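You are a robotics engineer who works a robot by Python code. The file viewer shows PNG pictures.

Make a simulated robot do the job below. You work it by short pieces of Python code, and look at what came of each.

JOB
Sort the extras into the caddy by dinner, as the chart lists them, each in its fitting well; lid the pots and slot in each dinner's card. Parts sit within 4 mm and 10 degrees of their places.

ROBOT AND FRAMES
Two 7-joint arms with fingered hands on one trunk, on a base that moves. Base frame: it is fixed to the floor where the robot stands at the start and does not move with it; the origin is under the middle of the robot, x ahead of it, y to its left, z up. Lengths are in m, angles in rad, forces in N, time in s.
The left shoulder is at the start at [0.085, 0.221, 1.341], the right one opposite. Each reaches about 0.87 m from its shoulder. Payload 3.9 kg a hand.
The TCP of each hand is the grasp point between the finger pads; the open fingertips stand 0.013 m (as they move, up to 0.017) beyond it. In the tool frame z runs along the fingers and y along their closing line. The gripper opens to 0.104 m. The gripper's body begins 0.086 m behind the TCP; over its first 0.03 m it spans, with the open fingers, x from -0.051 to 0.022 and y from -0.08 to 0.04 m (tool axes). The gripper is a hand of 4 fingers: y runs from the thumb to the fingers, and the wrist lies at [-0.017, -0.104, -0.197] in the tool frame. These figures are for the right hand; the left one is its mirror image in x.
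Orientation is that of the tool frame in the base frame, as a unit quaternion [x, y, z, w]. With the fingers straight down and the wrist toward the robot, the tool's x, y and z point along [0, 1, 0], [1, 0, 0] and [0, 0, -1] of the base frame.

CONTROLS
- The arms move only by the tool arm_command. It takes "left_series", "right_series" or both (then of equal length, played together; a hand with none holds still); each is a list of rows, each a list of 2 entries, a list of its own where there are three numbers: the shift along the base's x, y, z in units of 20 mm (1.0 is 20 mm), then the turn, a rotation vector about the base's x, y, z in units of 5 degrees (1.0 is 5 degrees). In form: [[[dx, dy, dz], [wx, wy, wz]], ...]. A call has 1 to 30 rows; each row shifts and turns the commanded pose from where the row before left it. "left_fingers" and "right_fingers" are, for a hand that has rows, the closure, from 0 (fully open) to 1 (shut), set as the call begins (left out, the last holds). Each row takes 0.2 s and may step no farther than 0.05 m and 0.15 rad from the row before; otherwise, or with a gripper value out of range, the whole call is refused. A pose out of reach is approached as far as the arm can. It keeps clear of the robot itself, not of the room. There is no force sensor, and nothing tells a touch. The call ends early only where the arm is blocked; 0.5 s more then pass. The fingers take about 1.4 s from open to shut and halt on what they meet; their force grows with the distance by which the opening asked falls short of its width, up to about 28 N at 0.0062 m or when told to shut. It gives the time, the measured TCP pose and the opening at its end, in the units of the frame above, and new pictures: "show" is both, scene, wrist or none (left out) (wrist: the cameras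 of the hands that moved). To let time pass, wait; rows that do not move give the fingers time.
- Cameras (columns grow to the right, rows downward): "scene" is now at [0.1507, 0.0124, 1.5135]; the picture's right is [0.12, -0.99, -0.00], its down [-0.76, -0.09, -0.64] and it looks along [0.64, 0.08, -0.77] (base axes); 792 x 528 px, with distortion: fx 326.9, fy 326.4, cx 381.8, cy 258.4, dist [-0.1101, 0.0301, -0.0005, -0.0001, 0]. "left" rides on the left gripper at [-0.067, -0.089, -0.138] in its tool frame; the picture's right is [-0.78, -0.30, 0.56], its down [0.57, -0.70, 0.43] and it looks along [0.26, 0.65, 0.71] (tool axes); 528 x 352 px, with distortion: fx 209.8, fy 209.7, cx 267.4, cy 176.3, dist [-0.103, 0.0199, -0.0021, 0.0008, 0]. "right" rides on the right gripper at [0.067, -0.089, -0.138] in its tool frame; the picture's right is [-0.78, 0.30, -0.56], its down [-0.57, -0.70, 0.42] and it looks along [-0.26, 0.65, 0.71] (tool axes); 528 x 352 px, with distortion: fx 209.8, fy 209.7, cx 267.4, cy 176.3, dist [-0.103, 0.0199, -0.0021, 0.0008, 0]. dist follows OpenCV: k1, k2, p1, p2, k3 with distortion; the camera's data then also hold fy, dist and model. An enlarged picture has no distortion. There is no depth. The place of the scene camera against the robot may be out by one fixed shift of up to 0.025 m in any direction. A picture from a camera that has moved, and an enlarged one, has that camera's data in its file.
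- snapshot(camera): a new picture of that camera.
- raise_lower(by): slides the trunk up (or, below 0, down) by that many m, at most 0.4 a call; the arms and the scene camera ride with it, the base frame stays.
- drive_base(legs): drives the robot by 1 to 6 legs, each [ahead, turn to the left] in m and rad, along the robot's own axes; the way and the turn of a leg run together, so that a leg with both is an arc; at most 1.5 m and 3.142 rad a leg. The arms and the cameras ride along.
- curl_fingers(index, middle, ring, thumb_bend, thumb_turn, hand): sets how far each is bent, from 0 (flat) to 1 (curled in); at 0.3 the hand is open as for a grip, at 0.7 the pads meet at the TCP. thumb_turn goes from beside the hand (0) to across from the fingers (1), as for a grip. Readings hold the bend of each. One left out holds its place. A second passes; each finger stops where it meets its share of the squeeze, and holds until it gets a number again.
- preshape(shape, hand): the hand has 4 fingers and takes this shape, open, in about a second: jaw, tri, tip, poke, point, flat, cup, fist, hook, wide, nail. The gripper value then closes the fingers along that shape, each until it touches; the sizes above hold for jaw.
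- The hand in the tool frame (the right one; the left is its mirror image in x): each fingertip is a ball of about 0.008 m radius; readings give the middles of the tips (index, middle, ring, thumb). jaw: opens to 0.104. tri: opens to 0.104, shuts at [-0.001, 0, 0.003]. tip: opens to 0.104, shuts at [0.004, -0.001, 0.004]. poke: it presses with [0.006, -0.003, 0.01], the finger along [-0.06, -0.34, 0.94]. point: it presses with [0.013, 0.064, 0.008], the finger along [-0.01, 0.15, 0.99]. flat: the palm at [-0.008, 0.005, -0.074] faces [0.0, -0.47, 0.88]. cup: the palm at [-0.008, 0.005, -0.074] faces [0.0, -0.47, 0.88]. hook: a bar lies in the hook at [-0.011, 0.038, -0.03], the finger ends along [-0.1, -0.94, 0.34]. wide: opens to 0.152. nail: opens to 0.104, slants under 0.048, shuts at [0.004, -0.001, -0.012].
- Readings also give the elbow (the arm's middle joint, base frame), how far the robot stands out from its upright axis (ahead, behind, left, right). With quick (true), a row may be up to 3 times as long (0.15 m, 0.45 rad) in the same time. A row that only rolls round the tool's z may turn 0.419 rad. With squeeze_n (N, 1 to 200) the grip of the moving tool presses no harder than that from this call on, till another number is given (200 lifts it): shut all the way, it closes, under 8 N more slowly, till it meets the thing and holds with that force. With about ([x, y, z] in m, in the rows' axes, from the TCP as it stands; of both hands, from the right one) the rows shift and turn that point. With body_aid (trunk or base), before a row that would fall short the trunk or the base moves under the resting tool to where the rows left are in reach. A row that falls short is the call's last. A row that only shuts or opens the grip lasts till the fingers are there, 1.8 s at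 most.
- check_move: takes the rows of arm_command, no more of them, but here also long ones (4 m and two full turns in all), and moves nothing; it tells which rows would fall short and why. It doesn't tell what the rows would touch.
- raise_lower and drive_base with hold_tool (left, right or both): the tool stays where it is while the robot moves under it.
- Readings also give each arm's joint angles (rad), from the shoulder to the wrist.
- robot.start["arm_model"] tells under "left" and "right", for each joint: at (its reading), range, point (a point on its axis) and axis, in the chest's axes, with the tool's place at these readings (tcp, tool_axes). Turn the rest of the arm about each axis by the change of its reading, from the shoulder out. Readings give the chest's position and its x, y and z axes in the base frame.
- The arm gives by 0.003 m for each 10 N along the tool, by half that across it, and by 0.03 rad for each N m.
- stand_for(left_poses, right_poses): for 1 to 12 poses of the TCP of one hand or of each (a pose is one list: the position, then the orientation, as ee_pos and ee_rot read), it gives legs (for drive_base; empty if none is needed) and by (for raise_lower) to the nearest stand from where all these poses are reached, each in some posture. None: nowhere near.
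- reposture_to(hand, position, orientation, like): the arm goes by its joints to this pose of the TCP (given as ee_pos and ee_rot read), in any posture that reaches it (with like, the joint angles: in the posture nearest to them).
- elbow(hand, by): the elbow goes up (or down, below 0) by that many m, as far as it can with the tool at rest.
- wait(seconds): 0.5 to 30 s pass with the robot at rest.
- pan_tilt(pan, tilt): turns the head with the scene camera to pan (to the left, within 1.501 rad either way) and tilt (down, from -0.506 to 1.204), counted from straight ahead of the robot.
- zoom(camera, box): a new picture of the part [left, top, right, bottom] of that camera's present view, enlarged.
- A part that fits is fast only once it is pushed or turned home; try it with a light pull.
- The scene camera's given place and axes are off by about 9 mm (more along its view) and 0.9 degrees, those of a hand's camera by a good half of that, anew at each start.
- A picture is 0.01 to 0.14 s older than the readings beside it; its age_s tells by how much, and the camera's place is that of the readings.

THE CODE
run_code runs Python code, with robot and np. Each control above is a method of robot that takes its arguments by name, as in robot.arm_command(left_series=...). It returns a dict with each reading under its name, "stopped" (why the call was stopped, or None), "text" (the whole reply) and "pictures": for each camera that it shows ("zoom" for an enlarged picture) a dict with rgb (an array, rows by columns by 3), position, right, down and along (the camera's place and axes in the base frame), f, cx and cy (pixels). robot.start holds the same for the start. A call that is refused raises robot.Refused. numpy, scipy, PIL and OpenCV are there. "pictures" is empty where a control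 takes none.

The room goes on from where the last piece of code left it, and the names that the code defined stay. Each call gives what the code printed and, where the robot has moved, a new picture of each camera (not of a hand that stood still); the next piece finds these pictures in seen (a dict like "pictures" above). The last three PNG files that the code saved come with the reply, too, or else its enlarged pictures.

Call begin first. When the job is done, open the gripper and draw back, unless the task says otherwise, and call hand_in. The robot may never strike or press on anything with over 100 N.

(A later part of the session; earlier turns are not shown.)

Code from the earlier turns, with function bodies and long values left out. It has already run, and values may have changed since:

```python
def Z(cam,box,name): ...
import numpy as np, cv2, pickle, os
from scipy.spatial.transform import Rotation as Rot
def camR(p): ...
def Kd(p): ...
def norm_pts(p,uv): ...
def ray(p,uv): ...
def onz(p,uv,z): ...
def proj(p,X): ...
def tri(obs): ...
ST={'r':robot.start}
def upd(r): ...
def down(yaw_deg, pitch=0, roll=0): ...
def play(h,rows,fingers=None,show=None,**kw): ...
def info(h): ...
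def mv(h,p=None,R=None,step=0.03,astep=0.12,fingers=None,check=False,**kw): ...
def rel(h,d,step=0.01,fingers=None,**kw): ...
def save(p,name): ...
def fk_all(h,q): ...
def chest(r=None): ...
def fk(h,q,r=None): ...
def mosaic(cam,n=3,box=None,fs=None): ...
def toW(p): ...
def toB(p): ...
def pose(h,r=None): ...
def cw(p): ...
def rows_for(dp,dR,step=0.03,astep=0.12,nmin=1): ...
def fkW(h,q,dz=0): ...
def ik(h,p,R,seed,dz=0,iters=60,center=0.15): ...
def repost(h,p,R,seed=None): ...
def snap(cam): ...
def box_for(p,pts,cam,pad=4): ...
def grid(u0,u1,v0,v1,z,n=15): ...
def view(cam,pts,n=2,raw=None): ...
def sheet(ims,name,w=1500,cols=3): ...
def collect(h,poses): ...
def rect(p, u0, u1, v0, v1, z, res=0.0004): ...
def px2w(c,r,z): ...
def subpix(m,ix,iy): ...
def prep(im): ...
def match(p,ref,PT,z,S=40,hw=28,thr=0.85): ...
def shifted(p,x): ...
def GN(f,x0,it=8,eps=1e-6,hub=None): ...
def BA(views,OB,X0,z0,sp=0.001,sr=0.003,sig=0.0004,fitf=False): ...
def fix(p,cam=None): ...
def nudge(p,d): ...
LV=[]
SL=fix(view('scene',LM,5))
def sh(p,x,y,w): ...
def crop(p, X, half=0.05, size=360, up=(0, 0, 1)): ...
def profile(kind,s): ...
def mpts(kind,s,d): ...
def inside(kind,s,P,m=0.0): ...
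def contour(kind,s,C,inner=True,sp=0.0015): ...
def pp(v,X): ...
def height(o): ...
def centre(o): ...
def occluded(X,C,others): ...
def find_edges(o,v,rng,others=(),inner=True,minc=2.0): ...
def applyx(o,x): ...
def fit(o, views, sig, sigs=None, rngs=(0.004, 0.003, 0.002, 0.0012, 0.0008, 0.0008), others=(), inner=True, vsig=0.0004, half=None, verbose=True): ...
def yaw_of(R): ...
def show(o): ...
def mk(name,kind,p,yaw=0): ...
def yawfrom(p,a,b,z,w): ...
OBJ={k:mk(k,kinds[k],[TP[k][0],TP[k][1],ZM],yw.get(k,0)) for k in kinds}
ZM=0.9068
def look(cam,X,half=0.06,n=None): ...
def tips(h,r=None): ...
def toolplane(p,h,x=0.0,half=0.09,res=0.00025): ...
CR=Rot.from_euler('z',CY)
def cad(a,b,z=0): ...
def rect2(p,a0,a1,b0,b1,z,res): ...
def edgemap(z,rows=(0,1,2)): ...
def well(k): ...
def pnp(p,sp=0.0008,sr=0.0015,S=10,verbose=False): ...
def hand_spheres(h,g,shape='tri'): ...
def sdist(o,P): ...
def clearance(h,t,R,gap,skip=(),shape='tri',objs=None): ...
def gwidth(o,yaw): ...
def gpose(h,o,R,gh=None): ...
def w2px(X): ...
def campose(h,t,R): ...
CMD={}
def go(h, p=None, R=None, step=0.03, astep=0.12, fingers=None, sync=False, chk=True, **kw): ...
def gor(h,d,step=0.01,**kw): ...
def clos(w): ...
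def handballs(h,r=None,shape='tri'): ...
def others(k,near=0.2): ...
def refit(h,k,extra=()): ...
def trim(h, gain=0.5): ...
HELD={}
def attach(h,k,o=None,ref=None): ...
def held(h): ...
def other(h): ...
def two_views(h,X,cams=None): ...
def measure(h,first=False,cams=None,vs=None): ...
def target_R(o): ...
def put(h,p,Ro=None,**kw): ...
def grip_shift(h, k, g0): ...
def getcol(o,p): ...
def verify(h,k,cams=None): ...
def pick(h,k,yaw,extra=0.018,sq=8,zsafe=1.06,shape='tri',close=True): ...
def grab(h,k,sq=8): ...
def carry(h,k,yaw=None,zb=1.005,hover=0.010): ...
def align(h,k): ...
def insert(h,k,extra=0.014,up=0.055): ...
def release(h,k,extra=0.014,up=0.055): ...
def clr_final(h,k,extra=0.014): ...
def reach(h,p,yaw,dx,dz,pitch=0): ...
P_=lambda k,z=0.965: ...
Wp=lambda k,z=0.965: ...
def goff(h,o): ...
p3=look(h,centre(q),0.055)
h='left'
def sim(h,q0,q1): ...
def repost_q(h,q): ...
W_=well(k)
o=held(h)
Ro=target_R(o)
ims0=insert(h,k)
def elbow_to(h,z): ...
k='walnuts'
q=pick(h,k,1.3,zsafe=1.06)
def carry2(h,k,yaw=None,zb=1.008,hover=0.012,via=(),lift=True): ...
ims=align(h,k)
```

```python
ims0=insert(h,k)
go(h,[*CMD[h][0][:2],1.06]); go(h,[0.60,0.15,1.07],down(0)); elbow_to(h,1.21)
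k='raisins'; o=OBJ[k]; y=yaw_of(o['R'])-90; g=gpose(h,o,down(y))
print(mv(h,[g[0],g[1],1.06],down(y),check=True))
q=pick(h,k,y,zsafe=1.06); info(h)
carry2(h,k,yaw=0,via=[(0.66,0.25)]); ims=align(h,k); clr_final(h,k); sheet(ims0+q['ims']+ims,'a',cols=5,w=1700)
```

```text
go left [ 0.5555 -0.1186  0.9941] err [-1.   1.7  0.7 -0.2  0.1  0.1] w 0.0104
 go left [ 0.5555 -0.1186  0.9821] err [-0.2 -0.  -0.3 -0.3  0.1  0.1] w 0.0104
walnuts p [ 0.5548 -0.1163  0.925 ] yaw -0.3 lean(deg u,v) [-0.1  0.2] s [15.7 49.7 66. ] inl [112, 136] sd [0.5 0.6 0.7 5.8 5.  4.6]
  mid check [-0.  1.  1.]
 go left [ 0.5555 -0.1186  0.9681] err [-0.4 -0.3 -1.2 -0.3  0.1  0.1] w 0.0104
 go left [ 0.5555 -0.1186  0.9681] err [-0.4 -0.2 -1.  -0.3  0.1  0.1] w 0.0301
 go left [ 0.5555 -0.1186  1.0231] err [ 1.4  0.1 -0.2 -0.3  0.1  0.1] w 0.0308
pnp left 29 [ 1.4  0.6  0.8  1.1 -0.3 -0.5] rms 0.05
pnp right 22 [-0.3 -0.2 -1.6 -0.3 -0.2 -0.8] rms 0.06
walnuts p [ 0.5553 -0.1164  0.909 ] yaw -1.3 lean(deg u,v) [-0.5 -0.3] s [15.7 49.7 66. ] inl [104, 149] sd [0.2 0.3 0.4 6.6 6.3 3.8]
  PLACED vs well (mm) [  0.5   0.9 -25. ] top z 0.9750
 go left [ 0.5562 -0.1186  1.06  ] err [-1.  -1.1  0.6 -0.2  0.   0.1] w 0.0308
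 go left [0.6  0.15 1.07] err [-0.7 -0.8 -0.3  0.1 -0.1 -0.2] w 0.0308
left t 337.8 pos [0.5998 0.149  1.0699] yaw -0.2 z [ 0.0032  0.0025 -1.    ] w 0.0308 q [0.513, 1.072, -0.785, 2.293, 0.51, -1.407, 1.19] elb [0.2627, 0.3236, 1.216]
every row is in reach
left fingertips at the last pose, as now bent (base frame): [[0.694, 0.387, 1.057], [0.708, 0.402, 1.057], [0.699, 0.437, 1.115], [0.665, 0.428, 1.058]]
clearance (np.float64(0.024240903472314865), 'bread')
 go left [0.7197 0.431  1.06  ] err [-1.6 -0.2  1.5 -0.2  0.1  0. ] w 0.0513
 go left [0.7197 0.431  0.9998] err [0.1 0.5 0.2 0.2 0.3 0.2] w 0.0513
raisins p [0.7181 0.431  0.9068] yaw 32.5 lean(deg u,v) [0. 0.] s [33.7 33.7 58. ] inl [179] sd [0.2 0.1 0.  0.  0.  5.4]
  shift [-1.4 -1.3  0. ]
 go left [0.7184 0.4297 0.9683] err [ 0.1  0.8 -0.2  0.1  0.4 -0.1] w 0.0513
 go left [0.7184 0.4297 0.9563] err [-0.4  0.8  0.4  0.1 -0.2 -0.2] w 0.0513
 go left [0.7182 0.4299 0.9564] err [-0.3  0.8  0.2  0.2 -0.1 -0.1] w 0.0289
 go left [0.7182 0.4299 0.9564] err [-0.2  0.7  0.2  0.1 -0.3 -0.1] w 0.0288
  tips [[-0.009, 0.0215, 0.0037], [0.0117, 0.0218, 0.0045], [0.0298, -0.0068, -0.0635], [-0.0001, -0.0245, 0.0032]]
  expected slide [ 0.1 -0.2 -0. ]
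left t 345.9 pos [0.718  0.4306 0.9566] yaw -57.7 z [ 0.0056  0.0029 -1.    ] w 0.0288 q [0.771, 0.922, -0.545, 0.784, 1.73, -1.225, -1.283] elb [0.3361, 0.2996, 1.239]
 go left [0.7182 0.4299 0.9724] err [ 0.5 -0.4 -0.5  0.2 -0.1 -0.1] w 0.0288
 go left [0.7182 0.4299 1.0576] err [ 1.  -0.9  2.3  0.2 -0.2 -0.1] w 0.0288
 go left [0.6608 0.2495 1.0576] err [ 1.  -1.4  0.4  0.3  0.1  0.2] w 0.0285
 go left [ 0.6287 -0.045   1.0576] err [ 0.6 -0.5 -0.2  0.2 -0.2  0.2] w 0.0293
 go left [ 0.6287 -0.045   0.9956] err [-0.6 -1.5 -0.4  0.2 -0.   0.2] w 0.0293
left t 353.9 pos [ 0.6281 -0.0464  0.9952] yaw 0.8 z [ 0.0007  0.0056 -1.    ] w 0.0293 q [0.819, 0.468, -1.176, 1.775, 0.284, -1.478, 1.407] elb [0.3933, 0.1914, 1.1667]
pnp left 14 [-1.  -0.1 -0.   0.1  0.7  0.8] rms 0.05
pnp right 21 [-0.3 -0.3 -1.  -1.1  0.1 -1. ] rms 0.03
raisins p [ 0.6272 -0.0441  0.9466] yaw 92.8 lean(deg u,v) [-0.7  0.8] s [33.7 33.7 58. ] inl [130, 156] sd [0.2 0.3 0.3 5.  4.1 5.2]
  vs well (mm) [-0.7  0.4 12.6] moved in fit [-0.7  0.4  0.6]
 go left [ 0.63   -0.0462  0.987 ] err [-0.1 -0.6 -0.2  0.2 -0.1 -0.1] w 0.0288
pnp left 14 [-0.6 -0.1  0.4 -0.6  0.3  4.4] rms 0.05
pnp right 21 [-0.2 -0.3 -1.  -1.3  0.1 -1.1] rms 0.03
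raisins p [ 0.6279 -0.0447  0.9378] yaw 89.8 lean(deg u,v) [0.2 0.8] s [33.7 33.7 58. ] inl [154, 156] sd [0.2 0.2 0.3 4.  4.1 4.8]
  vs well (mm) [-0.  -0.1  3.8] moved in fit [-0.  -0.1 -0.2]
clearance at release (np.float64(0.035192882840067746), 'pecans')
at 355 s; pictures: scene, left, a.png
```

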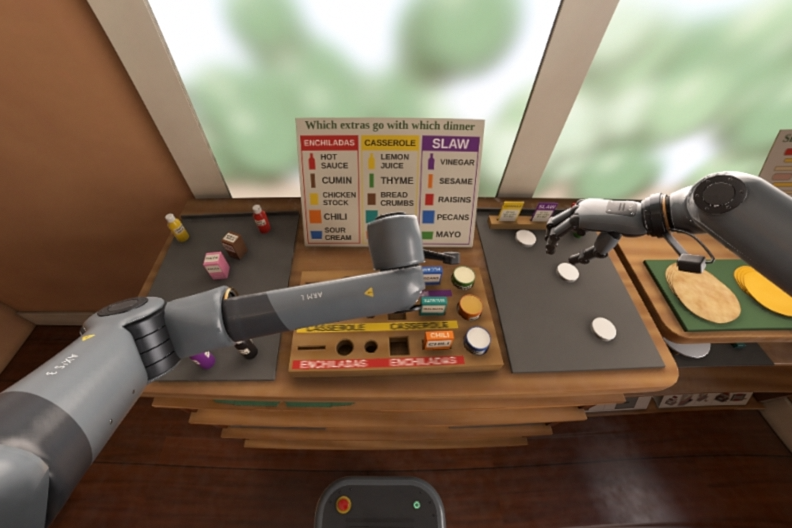

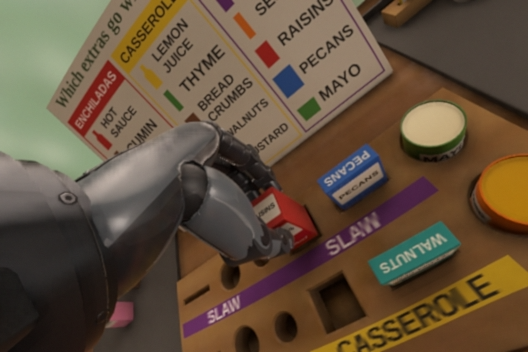

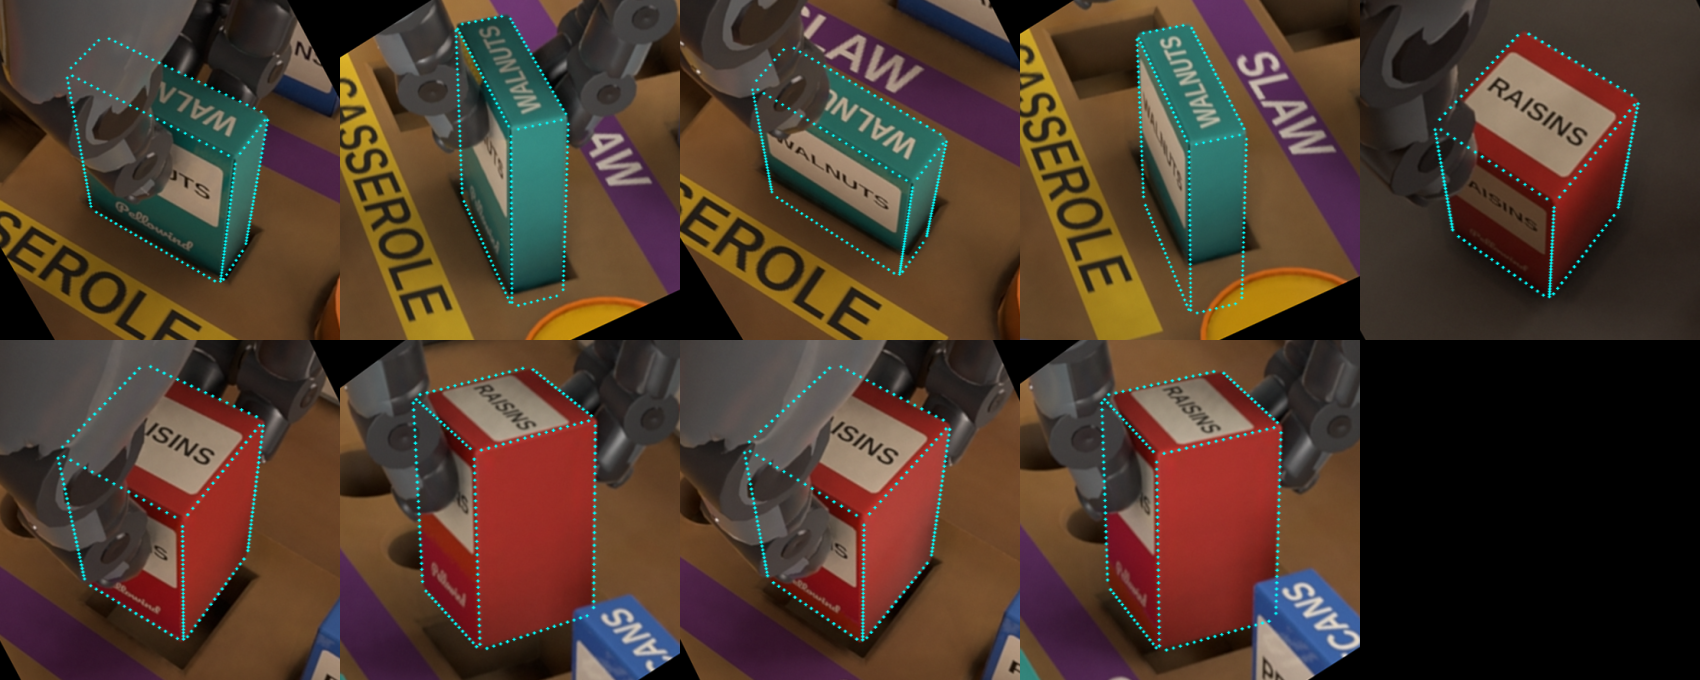

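```python
ims0=insert(h,k)
go(h,[*CMD[h][0][:2],1.06]); go(h,[0.62,0.22,1.07],down(10)); elbow_to(h,1.27)
k='bread'; o=OBJ[k]; y=yaw_of(o['R'])+90; g=gpose(h,o,down(y))
print(mv(h,[g[0],g[1],1.06],down(y),check=True))
q=pick(h,k,y,zsafe=1.06,close=False); info(h)
p3=look(h,centre(q),0.055); sheet(ims0+q['ims']+[crop(p3,centre(q),0.05,450)],'a',cols=6,w=1800)
```

```text
go left [ 0.6298 -0.0467  0.9852] err [-0.6 -1.8  0.1 -0.2  0.1  0.2] w 0.0288
 go left [ 0.6298 -0.0467  0.9732] err [ 0.7 -2.3 -0.1 -0.1 -0.   0.2] w 0.0288
raisins p [ 0.6272 -0.0453  0.925 ] yaw 90.7 lean(deg u,v) [ 0.2 -0.1] s [33.7 33.7 58. ] inl [91, 106] sd [0.6 0.7 0.7 7.6 7.4 6.4]
  mid check [-0.7 -0.8  1. ]
 go left [ 0.6298 -0.0467  0.9592] err [ 0.2 -1.1  0.8 -0.1 -0.   0.2] w 0.0288
 go left [ 0.6298 -0.0467  0.9592] err [ 0.2 -1.1  1.1 -0.1 -0.   0.2] w 0.0477
 go left [ 0.6298 -0.0467  1.0142] err [-0.1 -0.1  0.5  0.3  0.   0.2] w 0.0476
pnp left 16 [-0.4 -0.2  0.1  0.4  0.5  1. ] rms 0.05
pnp right 21 [-0.3 -0.3 -1.1 -1.1  0.1 -1. ] rms 0.03
raisins p [ 0.6282 -0.0438  0.9092] yaw 90.3 lean(deg u,v) [-0.7 -0.5] s [33.7 33.7 58. ] inl [117, 128] sd [0.3 0.3 0.3 7.6 7.4 6.1]
  PLACED vs well (mm) [  0.3   0.7 -24.8] top z 0.9672
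 go left [ 0.6298 -0.0467  1.06  ] err [-0.5 -0.5 -0.3  0.1  0.   0.1] w 0.0476
 go left [0.62 0.22 1.07] err [ 1.2 -1.1 -0.3 -0.2  0.1 -0.1] w 0.0476
left t 364.2 pos [0.6212 0.2193 1.0695] yaw 9.9 z [-0.0016 -0.0042 -1.    ] w 0.0476 q [0.522, 1.258, -0.789, 2.241, 0.592, -1.304, 1.318] elb [0.2417, 0.3429, 1.2623]
every row is in reach
left fingertips at the last pose, as now bent (base frame): [[0.735, 0.352, 1.056], [0.714, 0.355, 1.056], [0.69, 0.319, 1.114], [0.716, 0.289, 1.057]]
clearance (np.float64(0.019713450825055982), 'cocoa')
 go left [0.7347 0.3365 1.06  ] err [-2.6 -0.3 -0.5  0.2  0.2 -0.1] w 0.051
 go left [0.7347 0.3365 0.9998] err [ 1.5 -1.3 -0.4  0.1 -0.2 -0.1] w 0.051
bread p [0.7367 0.3362 0.9068] yaw -21.6 lean(deg u,v) [0. 0.] s [33.7 33.7 58. ] inl [157] sd [0.1 0.2 0.  0.  0.  7.6]
  shift [3.  0.8 0. ]
Traceback (most recent call last):
  File "code57", line 6, in <module>
    q=pick(h,k,y,zsafe=1.06,close=False); info(h)
RuntimeError: refit far
at 368 s; pictures: scene, left, 878_zoom.png, 880_zoom.png, 892_zoom.png
```

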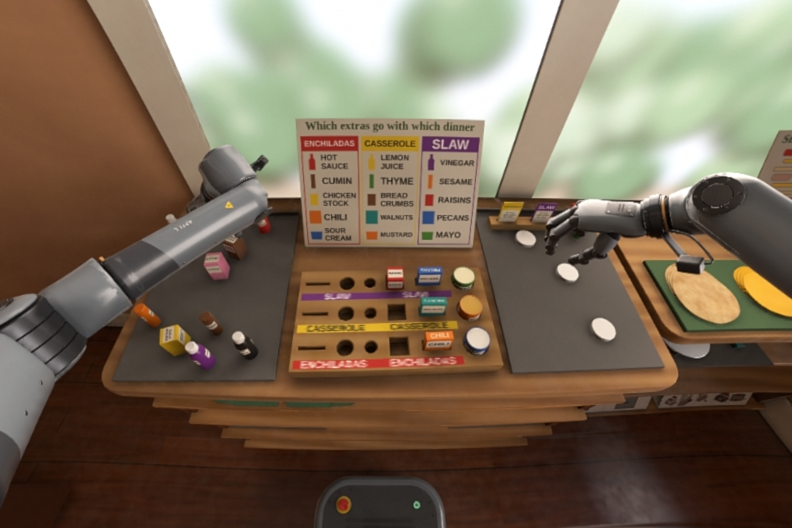

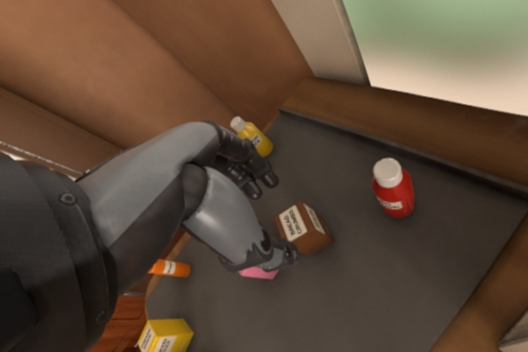

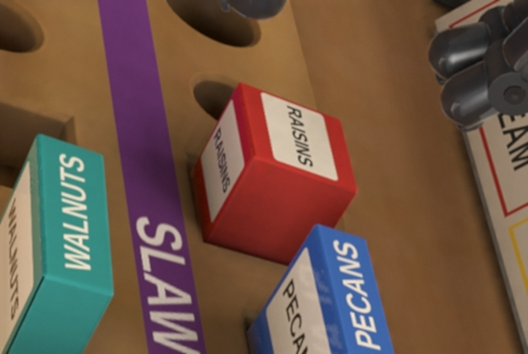

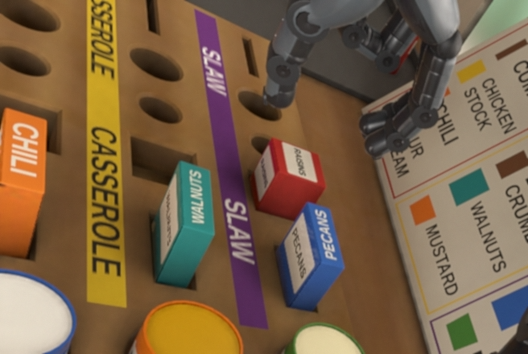

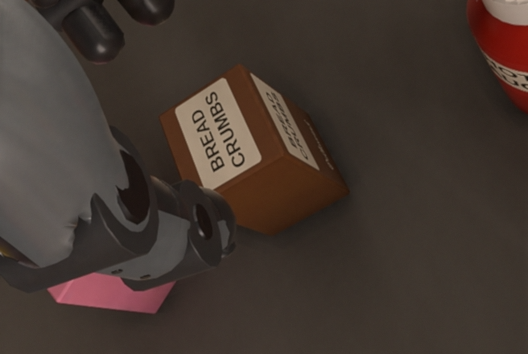

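```python
q0_=OBJ[k]; pb=look(h,centre(q0_),0.055)
q=fit(q0_,[pb,SL,LV[1],LV[2],LV[4]],[.002,.002,0,0,0,.05],others=[OBJ['cocoa']],vsig=[.0005,.0012,.0005,.0005,.0005],rngs=(.002,.0012,.0008,.0008)); print(q['vshift']*1000); sheet(q0_['ims']+q['ims'],'a',cols=6,w=1800)
```

```text
bread p [0.7369 0.3357 0.9068] yaw -22.5 lean(deg u,v) [0. 0.] s [33.7 33.7 58. ] inl [179, 213, 187, 169, 90] sd [0.3 0.3 0.  0.  0.  3.1]
[[-0.0564 -0.3929]
 [ 0.0753  0.6688]
 [ 0.7962  0.3821]
 [-0.5428 -0.0218]
 [ 0.3019 -0.0527]]
at 368 s; pictures: a.png
```

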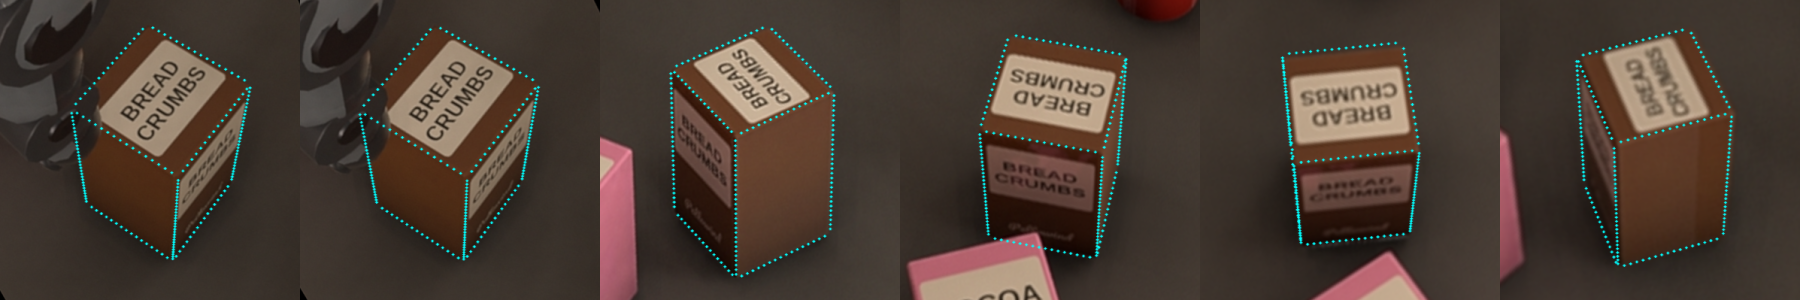

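```python
OBJ[k]=q; Rg=down(yaw_of(q['R'])+90); g=gpose(h,q,Rg); go(h,g+[0,0,0.012],Rg,step=0.012); trim(h,0.4); go(h,g,Rg,step=0.006); trim(h,0.3)
grab(h,k); gor(h,[0,0,0.016],step=0.008); gor(h,[0,0,0.07],step=0.025)
o=held(h); put(h,[0.65,0.25,0.992],o['R'],step=0.025); Ro=Rot.from_euler('z',-88,degrees=True)*o['R']; put(h,[0.65,0.25,0.992],Ro); put(h,[0.65,0.25,ZM+0.006],Ro,step=0.02); info(h)
o=held(h); p1=look(h,centre(o),0.055); p2=look('right',centre(o),0.055)
q=fit(o,[p1,p2],[.002,.002,.002,.05,.05,.05],others=handballs(h)+others(k),vsig=[0.0005,0.001]); print((q['p']-o['p'])*1000); sheet(q['ims'],'a',cols=2,w=900)
```

```text
go left [0.7379 0.3367 0.9683] err [-0.1  1.3  0.3  0.2 -0.1  0.1] w 0.051
 go left [0.7379 0.3367 0.9563] err [-0.1  0.6 -0.1  0.3  0.   0.1] w 0.051
 go left [0.7378 0.3369 0.9563] err [ 0.5  0.6 -0.2  0.1 -0.1  0.1] w 0.0283
 go left [0.7378 0.3369 0.9563] err [ 0.4  0.6 -0.1  0.3 -0.1  0.1] w 0.0282
  tips [[-0.0089, 0.0225, 0.0042], [0.011, 0.0218, 0.004], [0.0307, -0.006, -0.0608], [0.0003, -0.0246, 0.003]]
  expected slide [0.2 0.5 0. ]
 go left [0.7378 0.3369 0.9723] err [-0.1  0.   0.3  0.3 -0.1  0.1] w 0.0279
 go left [0.7378 0.3369 1.0423] err [-0.3  1.4  0.2  0.3 -0.1  0.1] w 0.0277
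 go left [0.6507 0.2507 1.0415] err [-0.1 -0.8 -1.9  0.3 -0.1  0.1] w 0.0277
 go left [0.6507 0.2493 1.0415] err [ 0.7  0.9 -0.4  0.3 -0.   0.3] w 0.0276
 go left [0.6507 0.2493 0.9623] err [ 0.2  0.9 -1.5  0.1  0.   0.3] w 0.0276
left t 380.1 pos [0.651  0.2502 0.9608] yaw -20.2 z [ 0.0008  0.0027 -1.    ] w 0.0276 q [0.471, 1.241, -0.918, 1.918, 0.747, -0.7, 0.663] elb [0.2319, 0.3413, 1.2511]
bread p [0.6472 0.2513 0.9111] yaw -109.2 lean(deg u,v) [0.7 0.2] s [33.7 33.7 58. ] inl [145, 176] sd [0.6 0.5 0.8 4.6 3.7 4.7]
[-2.8239  1.2972 -1.7132]
at 380 s; pictures: scene, left, a.png
```

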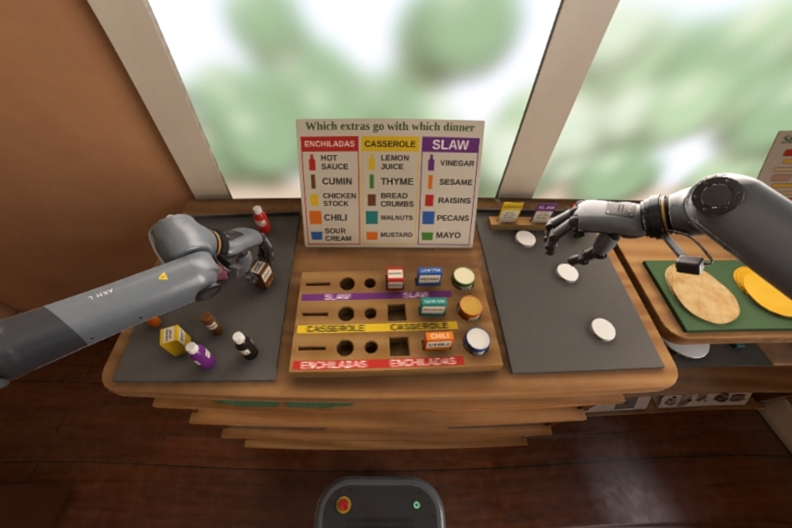

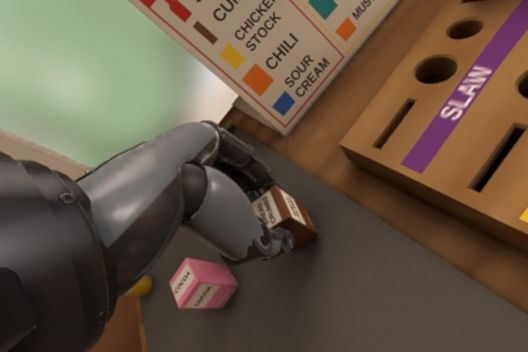

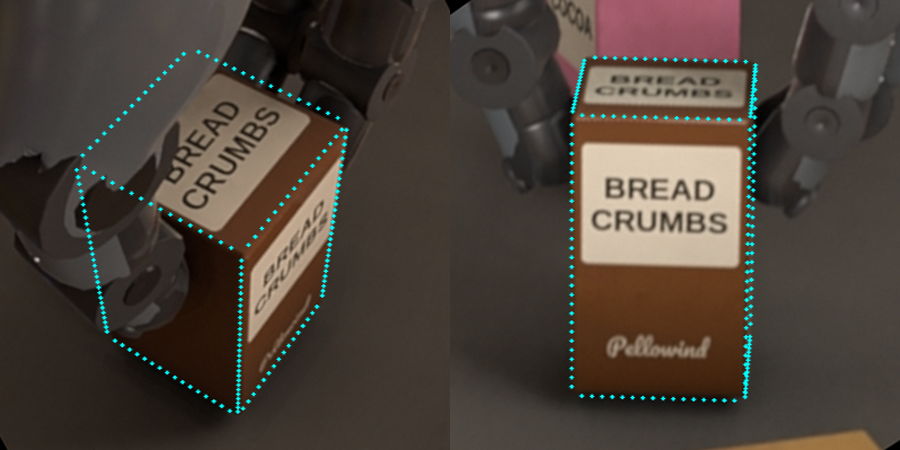

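```python
OBJ[k]=q; attach(h,k); gor(h,[0,0,ZM-q['p'][2]],step=0.002); o=held(h)
go(h,fingers=clos(0.052)); HELD.pop(h); gor(h,[0,0,0.05],step=0.012); trim(h)
o['R']=Rot.from_euler('z',yaw_of(o['R']),degrees=True); o['p'][2]=ZM; OBJ[k]=o
y=yaw_of(o['R'])+180; q=pick(h,k,y,zsafe=1.02); info(h)
carry2(h,k,yaw=0,via=[(0.62,0.18)]); ims=align(h,k); clr_final(h,k); sheet(q['ims']+ims,'a',cols=5,w=1700)
```

```text
go left [0.6507 0.2493 0.958 ] err [-1.1  2.1 -0.7  0.3 -0.   0.3] w 0.0276
 go left [0.6507 0.2493 0.958 ] err [-1.1  2.1 -0.4  0.3 -0.   0.3] w 0.0529
 go left [0.6507 0.2493 1.008 ] err [-1.2  0.1  0.   0.2 -0.1  0.3] w 0.0531
clearance (np.float64(0.03720881433427935), 'cocoa')
 go left [0.6501 0.2493 1.02  ] err [ 0.4 -0.2 -0.3  0.1 -0.   0.1] w 0.0531
 go left [0.6481 0.2524 1.02  ] err [ 0.7  0.6  0.3 -0.2 -0.2  0.3] w 0.0531
 go left [0.6481 0.2524 0.9998] err [ 0.5  0.3 -0.5 -0.1  0.   0. ] w 0.0531
bread p [0.6483 0.2506 0.9068] yaw -109.0 lean(deg u,v) [0. 0.] s [33.7 33.7 58. ] inl [176] sd [0.1 0.2 0.  0.  0.  5.3]
  shift [ 1.2 -0.7  0. ]
 go left [0.6492 0.2517 0.9683] err [ 0.1  0.7  0.6 -0.1 -0.2 -0.1] w 0.0531
 go left [0.6492 0.2517 0.9563] err [-1.4  1.5  0.3 -0.2  0.3 -0.1] w 0.0531
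 go left [0.6488 0.2521 0.9564] err [-0.8  1.   0.  -0.1  0.2 -0. ] w 0.03
 go left [0.6488 0.2521 0.9564] err [-0.9  1.  -0.1 -0.1  0.2 -0. ] w 0.0288
  tips [[-0.0087, 0.0208, 0.0048], [0.0111, 0.0217, 0.0037], [0.0307, -0.0066, -0.0621], [0.0007, -0.0248, 0.0031]]
  expected slide [ 0.1  0.4 -0. ]
left t 393.0 pos [0.6479 0.2532 0.9563] yaw 71.0 z [-0.005  -0.0027 -1.    ] w 0.0288 q [0.6, 0.77, -0.92, 1.703, 0.398, -1.831, 2.096] elb [0.3166, 0.2643, 1.1687]
 go left [0.6488 0.2521 0.9724] err [ 0.1  0.9  0.3 -0.1  0.2 -0. ] w 0.0288
 go left [0.6488 0.2521 1.0576] err [-0.3 -0.2 -0.4  0.   0.2 -0. ] w 0.0288
 go left [0.6211 0.1801 1.0576] err [-0.6 -1.4  0.6  0.2 -0.2 -0.1] w 0.0288
 go left [ 0.555  -0.0454  1.0576] err [-0.8 -0.3 -1.2  0.4 -0.1  0. ] w 0.0289
 go left [ 0.555  -0.0454  0.9956] err [-1.4 -2.5 -1.3  0.2 -0.  -0.1] w 0.0289
left t 401.1 pos [ 0.5537 -0.0479  0.9943] yaw 0.5 z [-0.0009  0.0044 -1.    ] w 0.0289 q [0.827, 0.555, -1.319, 2.012, 0.269, -1.588, 1.587] elb [0.3844, 0.2106, 1.1735]
pnp left 25 [-0.   0.4  0.2  0.1  1.5  1.8] rms 0.05
pnp right 26 [-0.1 -0.2 -1.5 -0.7 -0.2 -0.8] rms 0.04
bread p [ 0.5528 -0.0463  0.9452] yaw -179.5 lean(deg u,v) [-0.   0.4] s [33.7 33.7 58. ] inl [134, 134] sd [0.2 0.2 0.3 5.5 4.4 5.1]
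  vs well (mm) [-1.1 -0.9 11.2] moved in fit [-1.1 -0.9 -0.8]
 go left [ 0.5562 -0.0448  0.9884] err [ 1.2  1.2 -1.3  0.1 -0.1  0. ] w 0.0289
pnp left 25 [-0.5  0.2 -0.3 -0.8  1.7 -0.7] rms 0.05
pnp right 25 [-0.1 -0.1 -1.5 -0.7 -0.1 -0.8] rms 0.04
bread p [ 0.5539 -0.0447  0.9385] yaw -179.3 lean(deg u,v) [-0.4 -0.5] s [33.7 33.7 58. ] inl [156, 150] sd [0.2 0.2 0.3 4.7 4.2 4.8]
  vs well (mm) [0.  0.7 4.5] moved in fit [0.  0.7 0.5]
clearance at release (np.float64(0.004974065580719117), 'raisins')
at 402 s; pictures: scene, left, a.png
```

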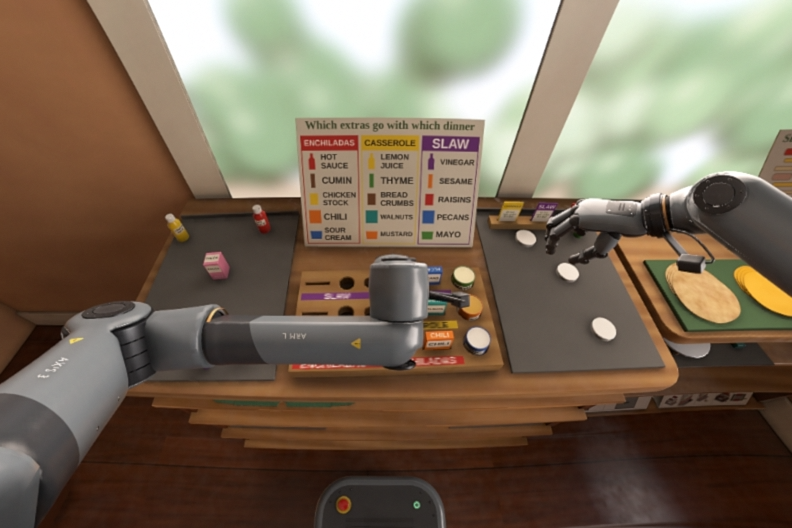

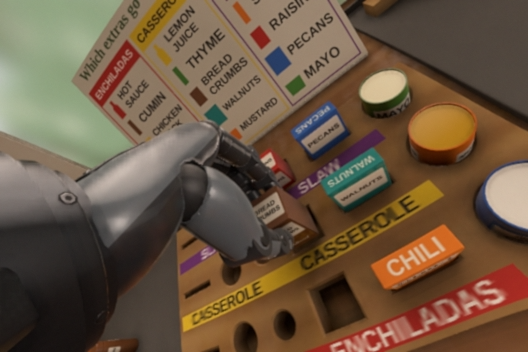

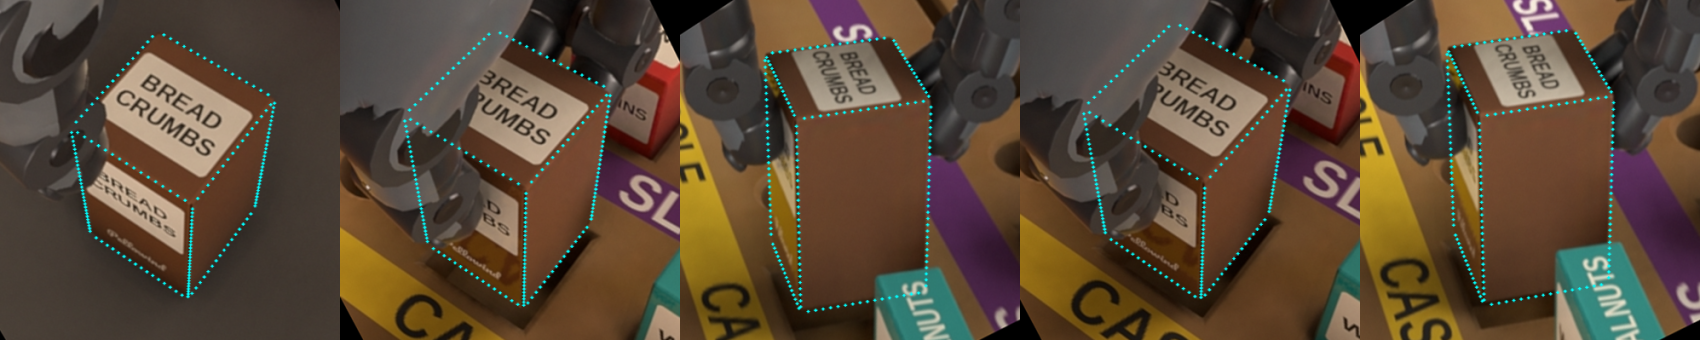

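```python
ims0=insert(h,k,extra=0.011)
go(h,[*CMD[h][0][:2],1.06]); go(h,[0.60,0.18,1.07],down(-20)); elbow_to(h,1.24)
k='vinegar'; o=OBJ[k]
print([(y,round(clearance(h,gpose(h,o,down(y)),down(y),0.046,skip=[k])[0]*1000)) for y in range(-90,31,10)])
sheet(ims0,'a',cols=4,w=1400)
```

```text
go left [ 0.5565 -0.0451  0.9859] err [-0.8 -0.1 -0.1  0.3  0.   0. ] w 0.0289
 go left [ 0.5565 -0.0451  0.9739] err [ 1.  -1.5 -0.8  0.3  0.   0. ] w 0.0289
bread p [ 0.5537 -0.0476  0.9261] yaw -178.6 lean(deg u,v) [ 0.3 -0.1] s [33.7 33.7 58. ] inl [99, 110] sd [0.5 0.6 0.7 7.4 6.4 6.1]
  mid check [-0.2 -2.1  2.1]
 go left [ 0.5565 -0.0451  0.9599] err [ 0.2 -0.3  0.   0.3  0.   0. ] w 0.0289
 go left [ 0.5565 -0.0451  0.9599] err [ 0.2 -0.5  0.3  0.3  0.   0. ] w 0.0449
 go left [ 0.5565 -0.0451  1.0149] err [-1.2 -0.6 -0.2  0.3  0.   0. ] w 0.0449
pnp left 27 [-0.7 -0.4  0.6  1.6  0.9  0.7] rms 0.05
pnp right 29 [-0.1 -0.2 -1.4 -0.7 -0.1 -0.9] rms 0.05
bread p [ 0.5536 -0.0454  0.9087] yaw -179.6 lean(deg u,v) [-0.5 -0.4] s [33.7 33.7 58. ] inl [114, 106] sd [0.2 0.3 0.3 7.9 6.7 5.1]
  PLACED vs well (mm) [ -0.3   0.1 -25.3] top z 0.9667
 go left [ 0.5559 -0.0454  1.06  ] err [-0.8 -0.2  1.   0.1 -0.1  0. ] w 0.0449
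 go left [0.6  0.18 1.07] err [ 1.4 -0.7  0.9  0.1 -0.2 -0. ] w 0.0449
left t 411.7 pos [0.6013 0.1794 1.0712] yaw -19.8 z [ 0.0045  0.0001 -1.    ] w 0.0449 q [0.386, 1.222, -0.625, 2.281, 0.756, -1.098, 0.761] elb [0.2221, 0.3401, 1.2421]
[(-90, 13), (-80, 18), (-70, 19), (-60, 18), (-50, 19), (-40, 13), (-30, 7), (-20, 4), (-10, 4), (0, 8), (10, 7), (20, 6), (30, 7)]
at 412 s; pictures: scene, left, a.png
```

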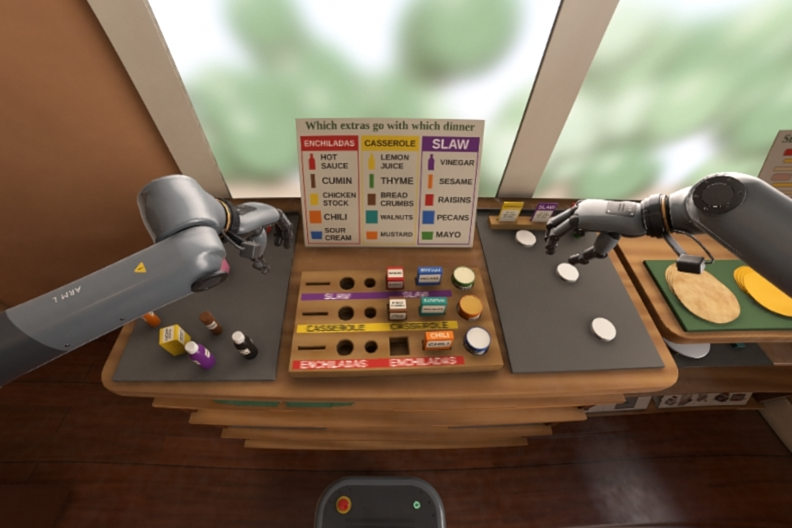

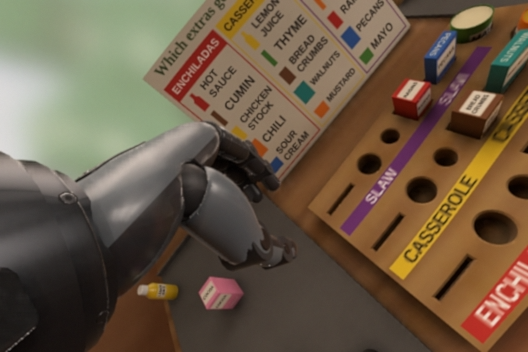

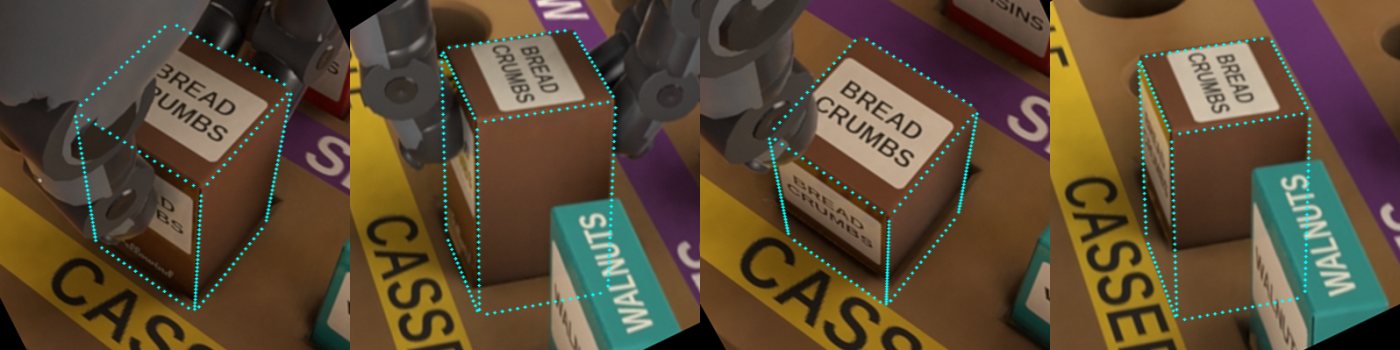

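```python
def place_clear(h,k,ys,extra=0.013):
    o=dict(OBJ[k]); o['p']=well(k)+[0,0,-0.0245]; o['R']=CR
    return [(y,round(clearance(h,gpose(h,o,down(y)),down(y),gwidth(o,y)+extra,skip=[k])[0]*1000)) for y in ys]
print(place_clear(h,k,range(-60,41,10)))
q=pick(h,k,-55,zsafe=1.06,extra=0.016); info(h)
carry2(h,k,yaw=-20,via=[(0.58,0.30)]); ims=align(h,k); clr_final(h,k); sheet(q['ims']+ims,'a',cols=5,w=1700)
```

```text
[(-60, 38), (-50, 40), (-40, 44), (-30, 48), (-20, 54), (-10, 61), (0, 68), (10, 72), (20, 65), (30, 59), (40, 52)]
clearance (np.float64(0.01796352655730503), 'cumin')
 go left [0.4581 0.3304 1.06  ] err [-1.8  1.  -0.9  0.4 -0.2  0. ] w 0.0452
 go left [0.4581 0.3304 1.021 ] err [ 2.2  1.7 -1.4  0.1  0.1 -0.1] w 0.0452
vinegar p [0.4582 0.3304 0.9068] yaw 0.0 lean(deg u,v) [0. 0.] s [15.  55.5 66.5  9.6 79.2] inl [161] sd [0.2 0.1 0.  0.  0.  0. ]
  shift [-0.3 -0.4  0. ]
 go left [0.4578 0.33   0.9693] err [-0.4  0.5 -0.1 -0.1  0.1 -0.1] w 0.0452
 go left [0.4578 0.33   0.9573] err [-1.4 -0.5 -0.6 -0.   0.1 -0.1] w 0.0452
 go left [0.4574 0.3298 0.9571] err [-0.9 -0.8 -0.2 -0.1 -0.1 -0.1] w 0.0216
 go left [0.4574 0.3298 0.9571] err [ 0.2 -0.6 -0.1 -0.1  0.1 -0.1] w 0.022
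  tips [[-0.0075, 0.0181, 0.0037], [0.0114, 0.0189, 0.0038], [0.03, -0.0054, -0.0632], [0.0004, -0.021, 0.0031]]
  expected slide [ 0.4 -0.6 -0. ]
left t 420.0 pos [0.4576 0.3293 0.957 ] yaw -55.1 z [-0.0016 -0.0023 -1.    ] w 0.022 q [0.246, 1.897, -0.906, 2.238, 2.14, -0.314, -0.956] elb [0.1448, 0.3455, 1.4126]
 go left [0.4574 0.3298 0.9731] err [ 0.7 -0.6  0.1  0.  -0.  -0.1] w 0.0214
 go left [0.4574 0.3298 1.0583] err [ 0.  -0.7 -1.2  0.  -0.  -0.1] w 0.0214
 go left [0.5789 0.2994 1.0583] err [ 0.4 -0.4  0.5 -0.2  0.1 -0.2] w 0.0214
 go left [0.6255 0.0588 1.0583] err [-0.6 -1.  -0.1 -0.3  0.1 -0.5] w 0.0212
 go left [0.6255 0.0588 0.9963] err [ 0.9 -0.2  0.7 -0.2 -0.  -0.5] w 0.0212
left t 427.4 pos [0.6264 0.0586 0.997 ] yaw -20.5 z [ 0.0001 -0.0045 -1.    ] w 0.0212 q [0.569, 0.796, -0.937, 2.007, 0.443, -1.168, 0.874] elb [0.3079, 0.2694, 1.1649]
pnp left 12 [-1.3  1.  -0.2  0.   1.   0.8] rms 0.04
pnp right 14 [-0.4 -0.3 -1.1 -0.9  0.1 -1.2] rms 0.03
vinegar p [0.6266 0.0638 0.9462] yaw 35.0 lean(deg u,v) [-0.1 -2.5] s [15.  55.5 66.5  9.6 79.2] inl [98, 118] sd [0.2 0.2 0.2 4.  3.9 0. ]
  vs well (mm) [-0.   4.4 12.2] moved in fit [-0.   4.4  0.2]
 go left [0.6257 0.0566 0.9883] err [ 0.2  0.4  0.8 -0.1 -0.1 -0.5] w 0.0212
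pnp left 12 [-0.8  0.1  0.1 -0.6  0.6  0.8] rms 0.04
pnp right 12 [-0.4 -0.2 -1.  -1.2  0.  -1.3] rms 0.04
vinegar p [0.6258 0.0599 0.9381] yaw 35.0 lean(deg u,v) [-0.1 -0.1] s [15.  55.5 66.5  9.6 79.2] inl [101, 134] sd [0.2 0.2 0.2 3.7 3.7 0. ]
  vs well (mm) [-0.8  0.5  4.1] moved in fit [-0.8  0.5  0.1]
clearance at release (np.float64(0.052763546326565436), 'raisins')
at 428 s; pictures: scene, left, a.png
```

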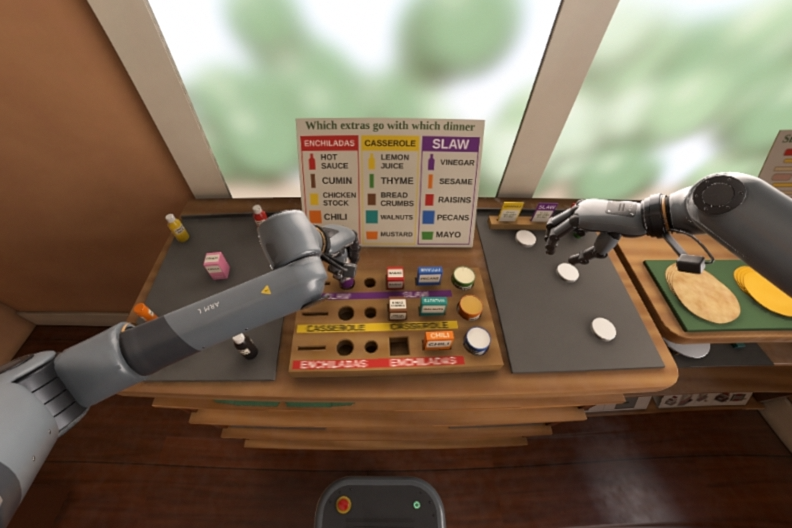

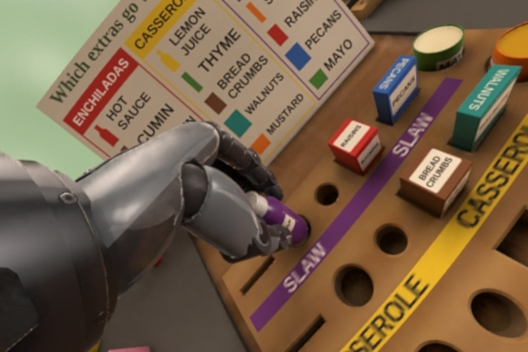

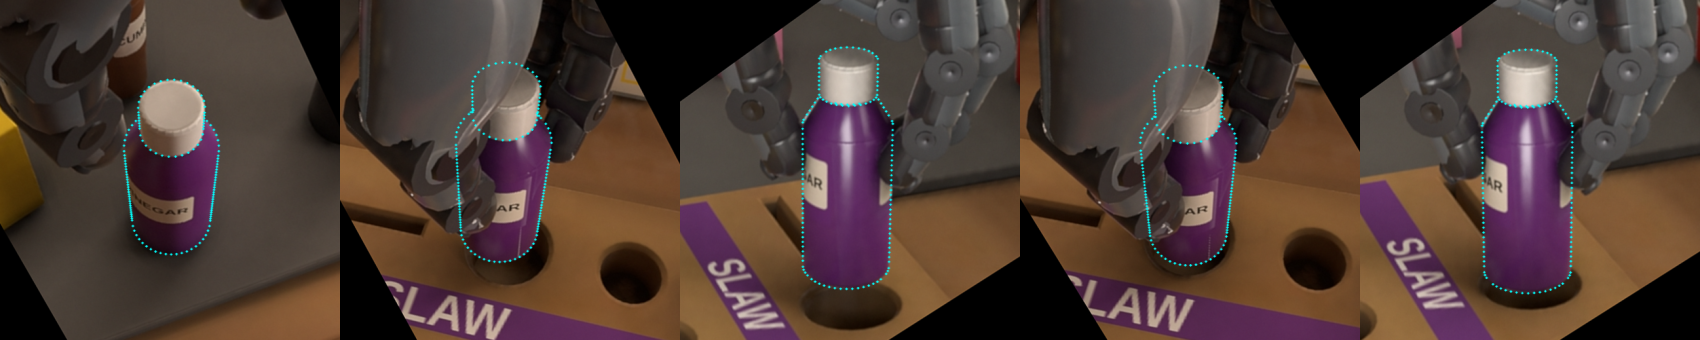

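```python
ims0=insert(h,k,up=0.06)
go(h,[*CMD[h][0][:2],1.06]); go(h,[0.62,0.30,1.07],down(0)); elbow_to(h,1.23)
k='sesame'; print(place_clear(h,k,range(-40,41,10)))
q=pick(h,k,0,zsafe=1.06,extra=0.016); info(h)
carry2(h,k,yaw=0,via=[(0.63,0.38),(0.63,0.15)]); ims=align(h,k); clr_final(h,k); sheet(ims0+q['ims']+ims,'a',cols=5,w=1700)
```

```text
go left [0.6266 0.0562 0.9862] err [ 0.4 -0.6  0.2  0.1 -0.1 -0.4] w 0.0212
 go left [0.6266 0.0562 0.9742] err [-1.1 -0.9  0.   0.1 -0.2 -0.3] w 0.0212
vinegar p [0.6263 0.0591 0.9252] yaw 35.0 lean(deg u,v) [ 0.  -0.1] s [15.  55.5 66.5  9.6 79.2] inl [69, 93] sd [0.5 0.5 0.6 5.5 5.3 0. ]
  mid check [-0.3 -0.3  1.2]
 go left [0.6266 0.0562 0.9602] err [ 1.1  0.7  0.7  0.1 -0.2 -0.3] w 0.0212
 go left [0.6266 0.0562 0.9602] err [ 0.9  1.1  0.4  0.1  0.  -0.4] w 0.0425
 go left [0.6266 0.0562 1.0202] err [ 0.   0.7  0.  -0.1 -0.2 -0.4] w 0.0426
pnp left 13 [-0.8  0.6  0.8 -0.5  0.5  1. ] rms 0.04
pnp right 12 [-0.4 -0.3 -1.1 -1.   0.1 -1.3] rms 0.04
vinegar p [0.6265 0.0591 0.9101] yaw 35.0 lean(deg u,v) [-0.3 -0. ] s [15.  55.5 66.5  9.6 79.2] inl [82, 104] sd [0.2 0.2 0.3 6.3 6.6 0. ]
  PLACED vs well (mm) [ -0.1  -0.3 -23.9] top z 0.9893
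 go left [0.6266 0.0566 1.06  ] err [-0.7 -0.9  0.6 -0.  -0.1 -0.2] w 0.0426
 go left [0.62 0.3  1.07] err [-1.  -0.2  0.2 -0.2 -0.1 -0.1] w 0.0426
left t 439.0 pos [0.619  0.2998 1.0699] yaw -0.1 z [ 0.0025 -0.0032 -1.    ] w 0.0426 q [0.12, 1.199, -0.297, 2.183, 0.723, -1.173, 0.808] elb [0.1756, 0.3355, 1.2263]
[(-40, 0), (-30, 4), (-20, 7), (-10, 6), (0, 6), (10, 5), (20, 3), (30, 2), (40, 2)]
clearance (np.float64(0.04873900810079561), 'chicken')
 go left [0.5443 0.475  1.06  ] err [-1.3 -0.3 -1.  -0.3 -0.2 -0.1] w 0.038
 go left [0.5443 0.475  1.0073] err [0.6 1.3 1.  0.  0.  0. ] w 0.038
sesame p [0.5444 0.4759 0.9068] yaw 0.0 lean(deg u,v) [0. 0.] s [11.  65.5] inl [98] sd [0.3 0.2 0.  0.  0.  0. ]
  shift [-0.1  0.4  0. ]
 go left [0.5441 0.4754 0.9758] err [-0.  -0.3 -0.2  0.3  0.4 -0. ] w 0.038
 go left [0.5441 0.4754 0.9638] err [ 0.6  1.   0.1  0.2  0.5 -0. ] w 0.038
 go left [0.5443 0.4757 0.9638] err [ 0.2  0.6  0.1  0.2  0.3 -0. ] w 0.015
 go left [0.5443 0.4757 0.9638] err [ 0.3  0.6  0.2  0.2  0.3 -0. ] w 0.0135
  tips [[-0.0075, 0.0136, 0.0033], [0.0107, 0.0115, 0.0035], [0.0306, -0.0062, -0.0635], [0.0003, -0.0181, 0.0032]]
  expected slide [-0.3  0.   0. ]
left t 445.9 pos [0.5446 0.4763 0.964 ] yaw -0.0 z [-0.0081  0.0038 -1.    ] w 0.0135 q [-0.424, 1.159, 0.061, 1.957, 0.897, -0.77, 0.328] elb [0.0651, 0.3131, 1.2249]
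 go left [0.5443 0.4757 0.9798] err [-0.3  0.2  0.2  0.2  0.3 -0. ] w 0.0125
 go left [0.5443 0.4757 1.065 ] err [-0.  -0.6  1.5  0.2  0.3 -0. ] w 0.0125
 go left [0.6303 0.3798 1.065 ] err [-0.8 -2.   1.7  0.2  0.2 -0. ] w 0.0126
 go left [0.6303 0.1498 1.065 ] err [ 1.2 -0.4  1.4  0.  -0.1 -0. ] w 0.0126
 go left [0.6275 0.0092 1.065 ] err [ 0.6 -1.4  0.9  0.  -0.1 -0. ] w 0.0126
 go left [0.6275 0.0092 1.003 ] err [ 0.1 -0.8  1.1 -0.   0.  -0. ] w 0.0125
left t 454.5 pos [0.6277 0.0084 1.0041] yaw -0.0 z [-0.0028  0.0003 -1.    ] w 0.0125 q [0.653, 0.55, -1.012, 1.895, 0.239, -1.482, 1.243] elb [0.3512, 0.2145, 1.146]
pnp left 10 [ 0.5 -0.6 -0.7  0.2 -0.3 -0.5] rms 0.06
pnp right 19 [-0.3 -0.3 -1.  -1.1 -0.  -1.1] rms 0.04
sesame p [0.6266 0.0082 0.9467] yaw 0.0 lean(deg u,v) [-0.1  0.2] s [11.  65.5] inl [76, 74] sd [0.3 0.3 0.4 7.6 7.  0. ]
  vs well (mm) [-0.6 -1.2 12.7] moved in fit [-0.6 -1.2  0.7]
 go left [0.6282 0.0102 0.9943] err [ 0.3 -1.8  0.4 -0.1 -0.1 -0. ] w 0.0125
pnp left 10 [-0.2  0.   0.   0.5  0.2  1.5] rms 0.04
pnp right 17 [-0.4 -0.3 -1.  -1.1 -0.  -1.3] rms 0.04
sesame p [0.6277 0.0085 0.9383] yaw 0.0 lean(deg u,v) [-0.1  0.2] s [11.  65.5] inl [74, 75] sd [0.3 0.3 0.3 7.  6.5 0. ]
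  vs well (mm) [ 0.4 -0.9  4.3] moved in fit [ 0.4 -0.9  0.3]
clearance at release (np.float64(0.004757597269110117), 'vinegar')
at 456 s; pictures: scene, left, a.png
```

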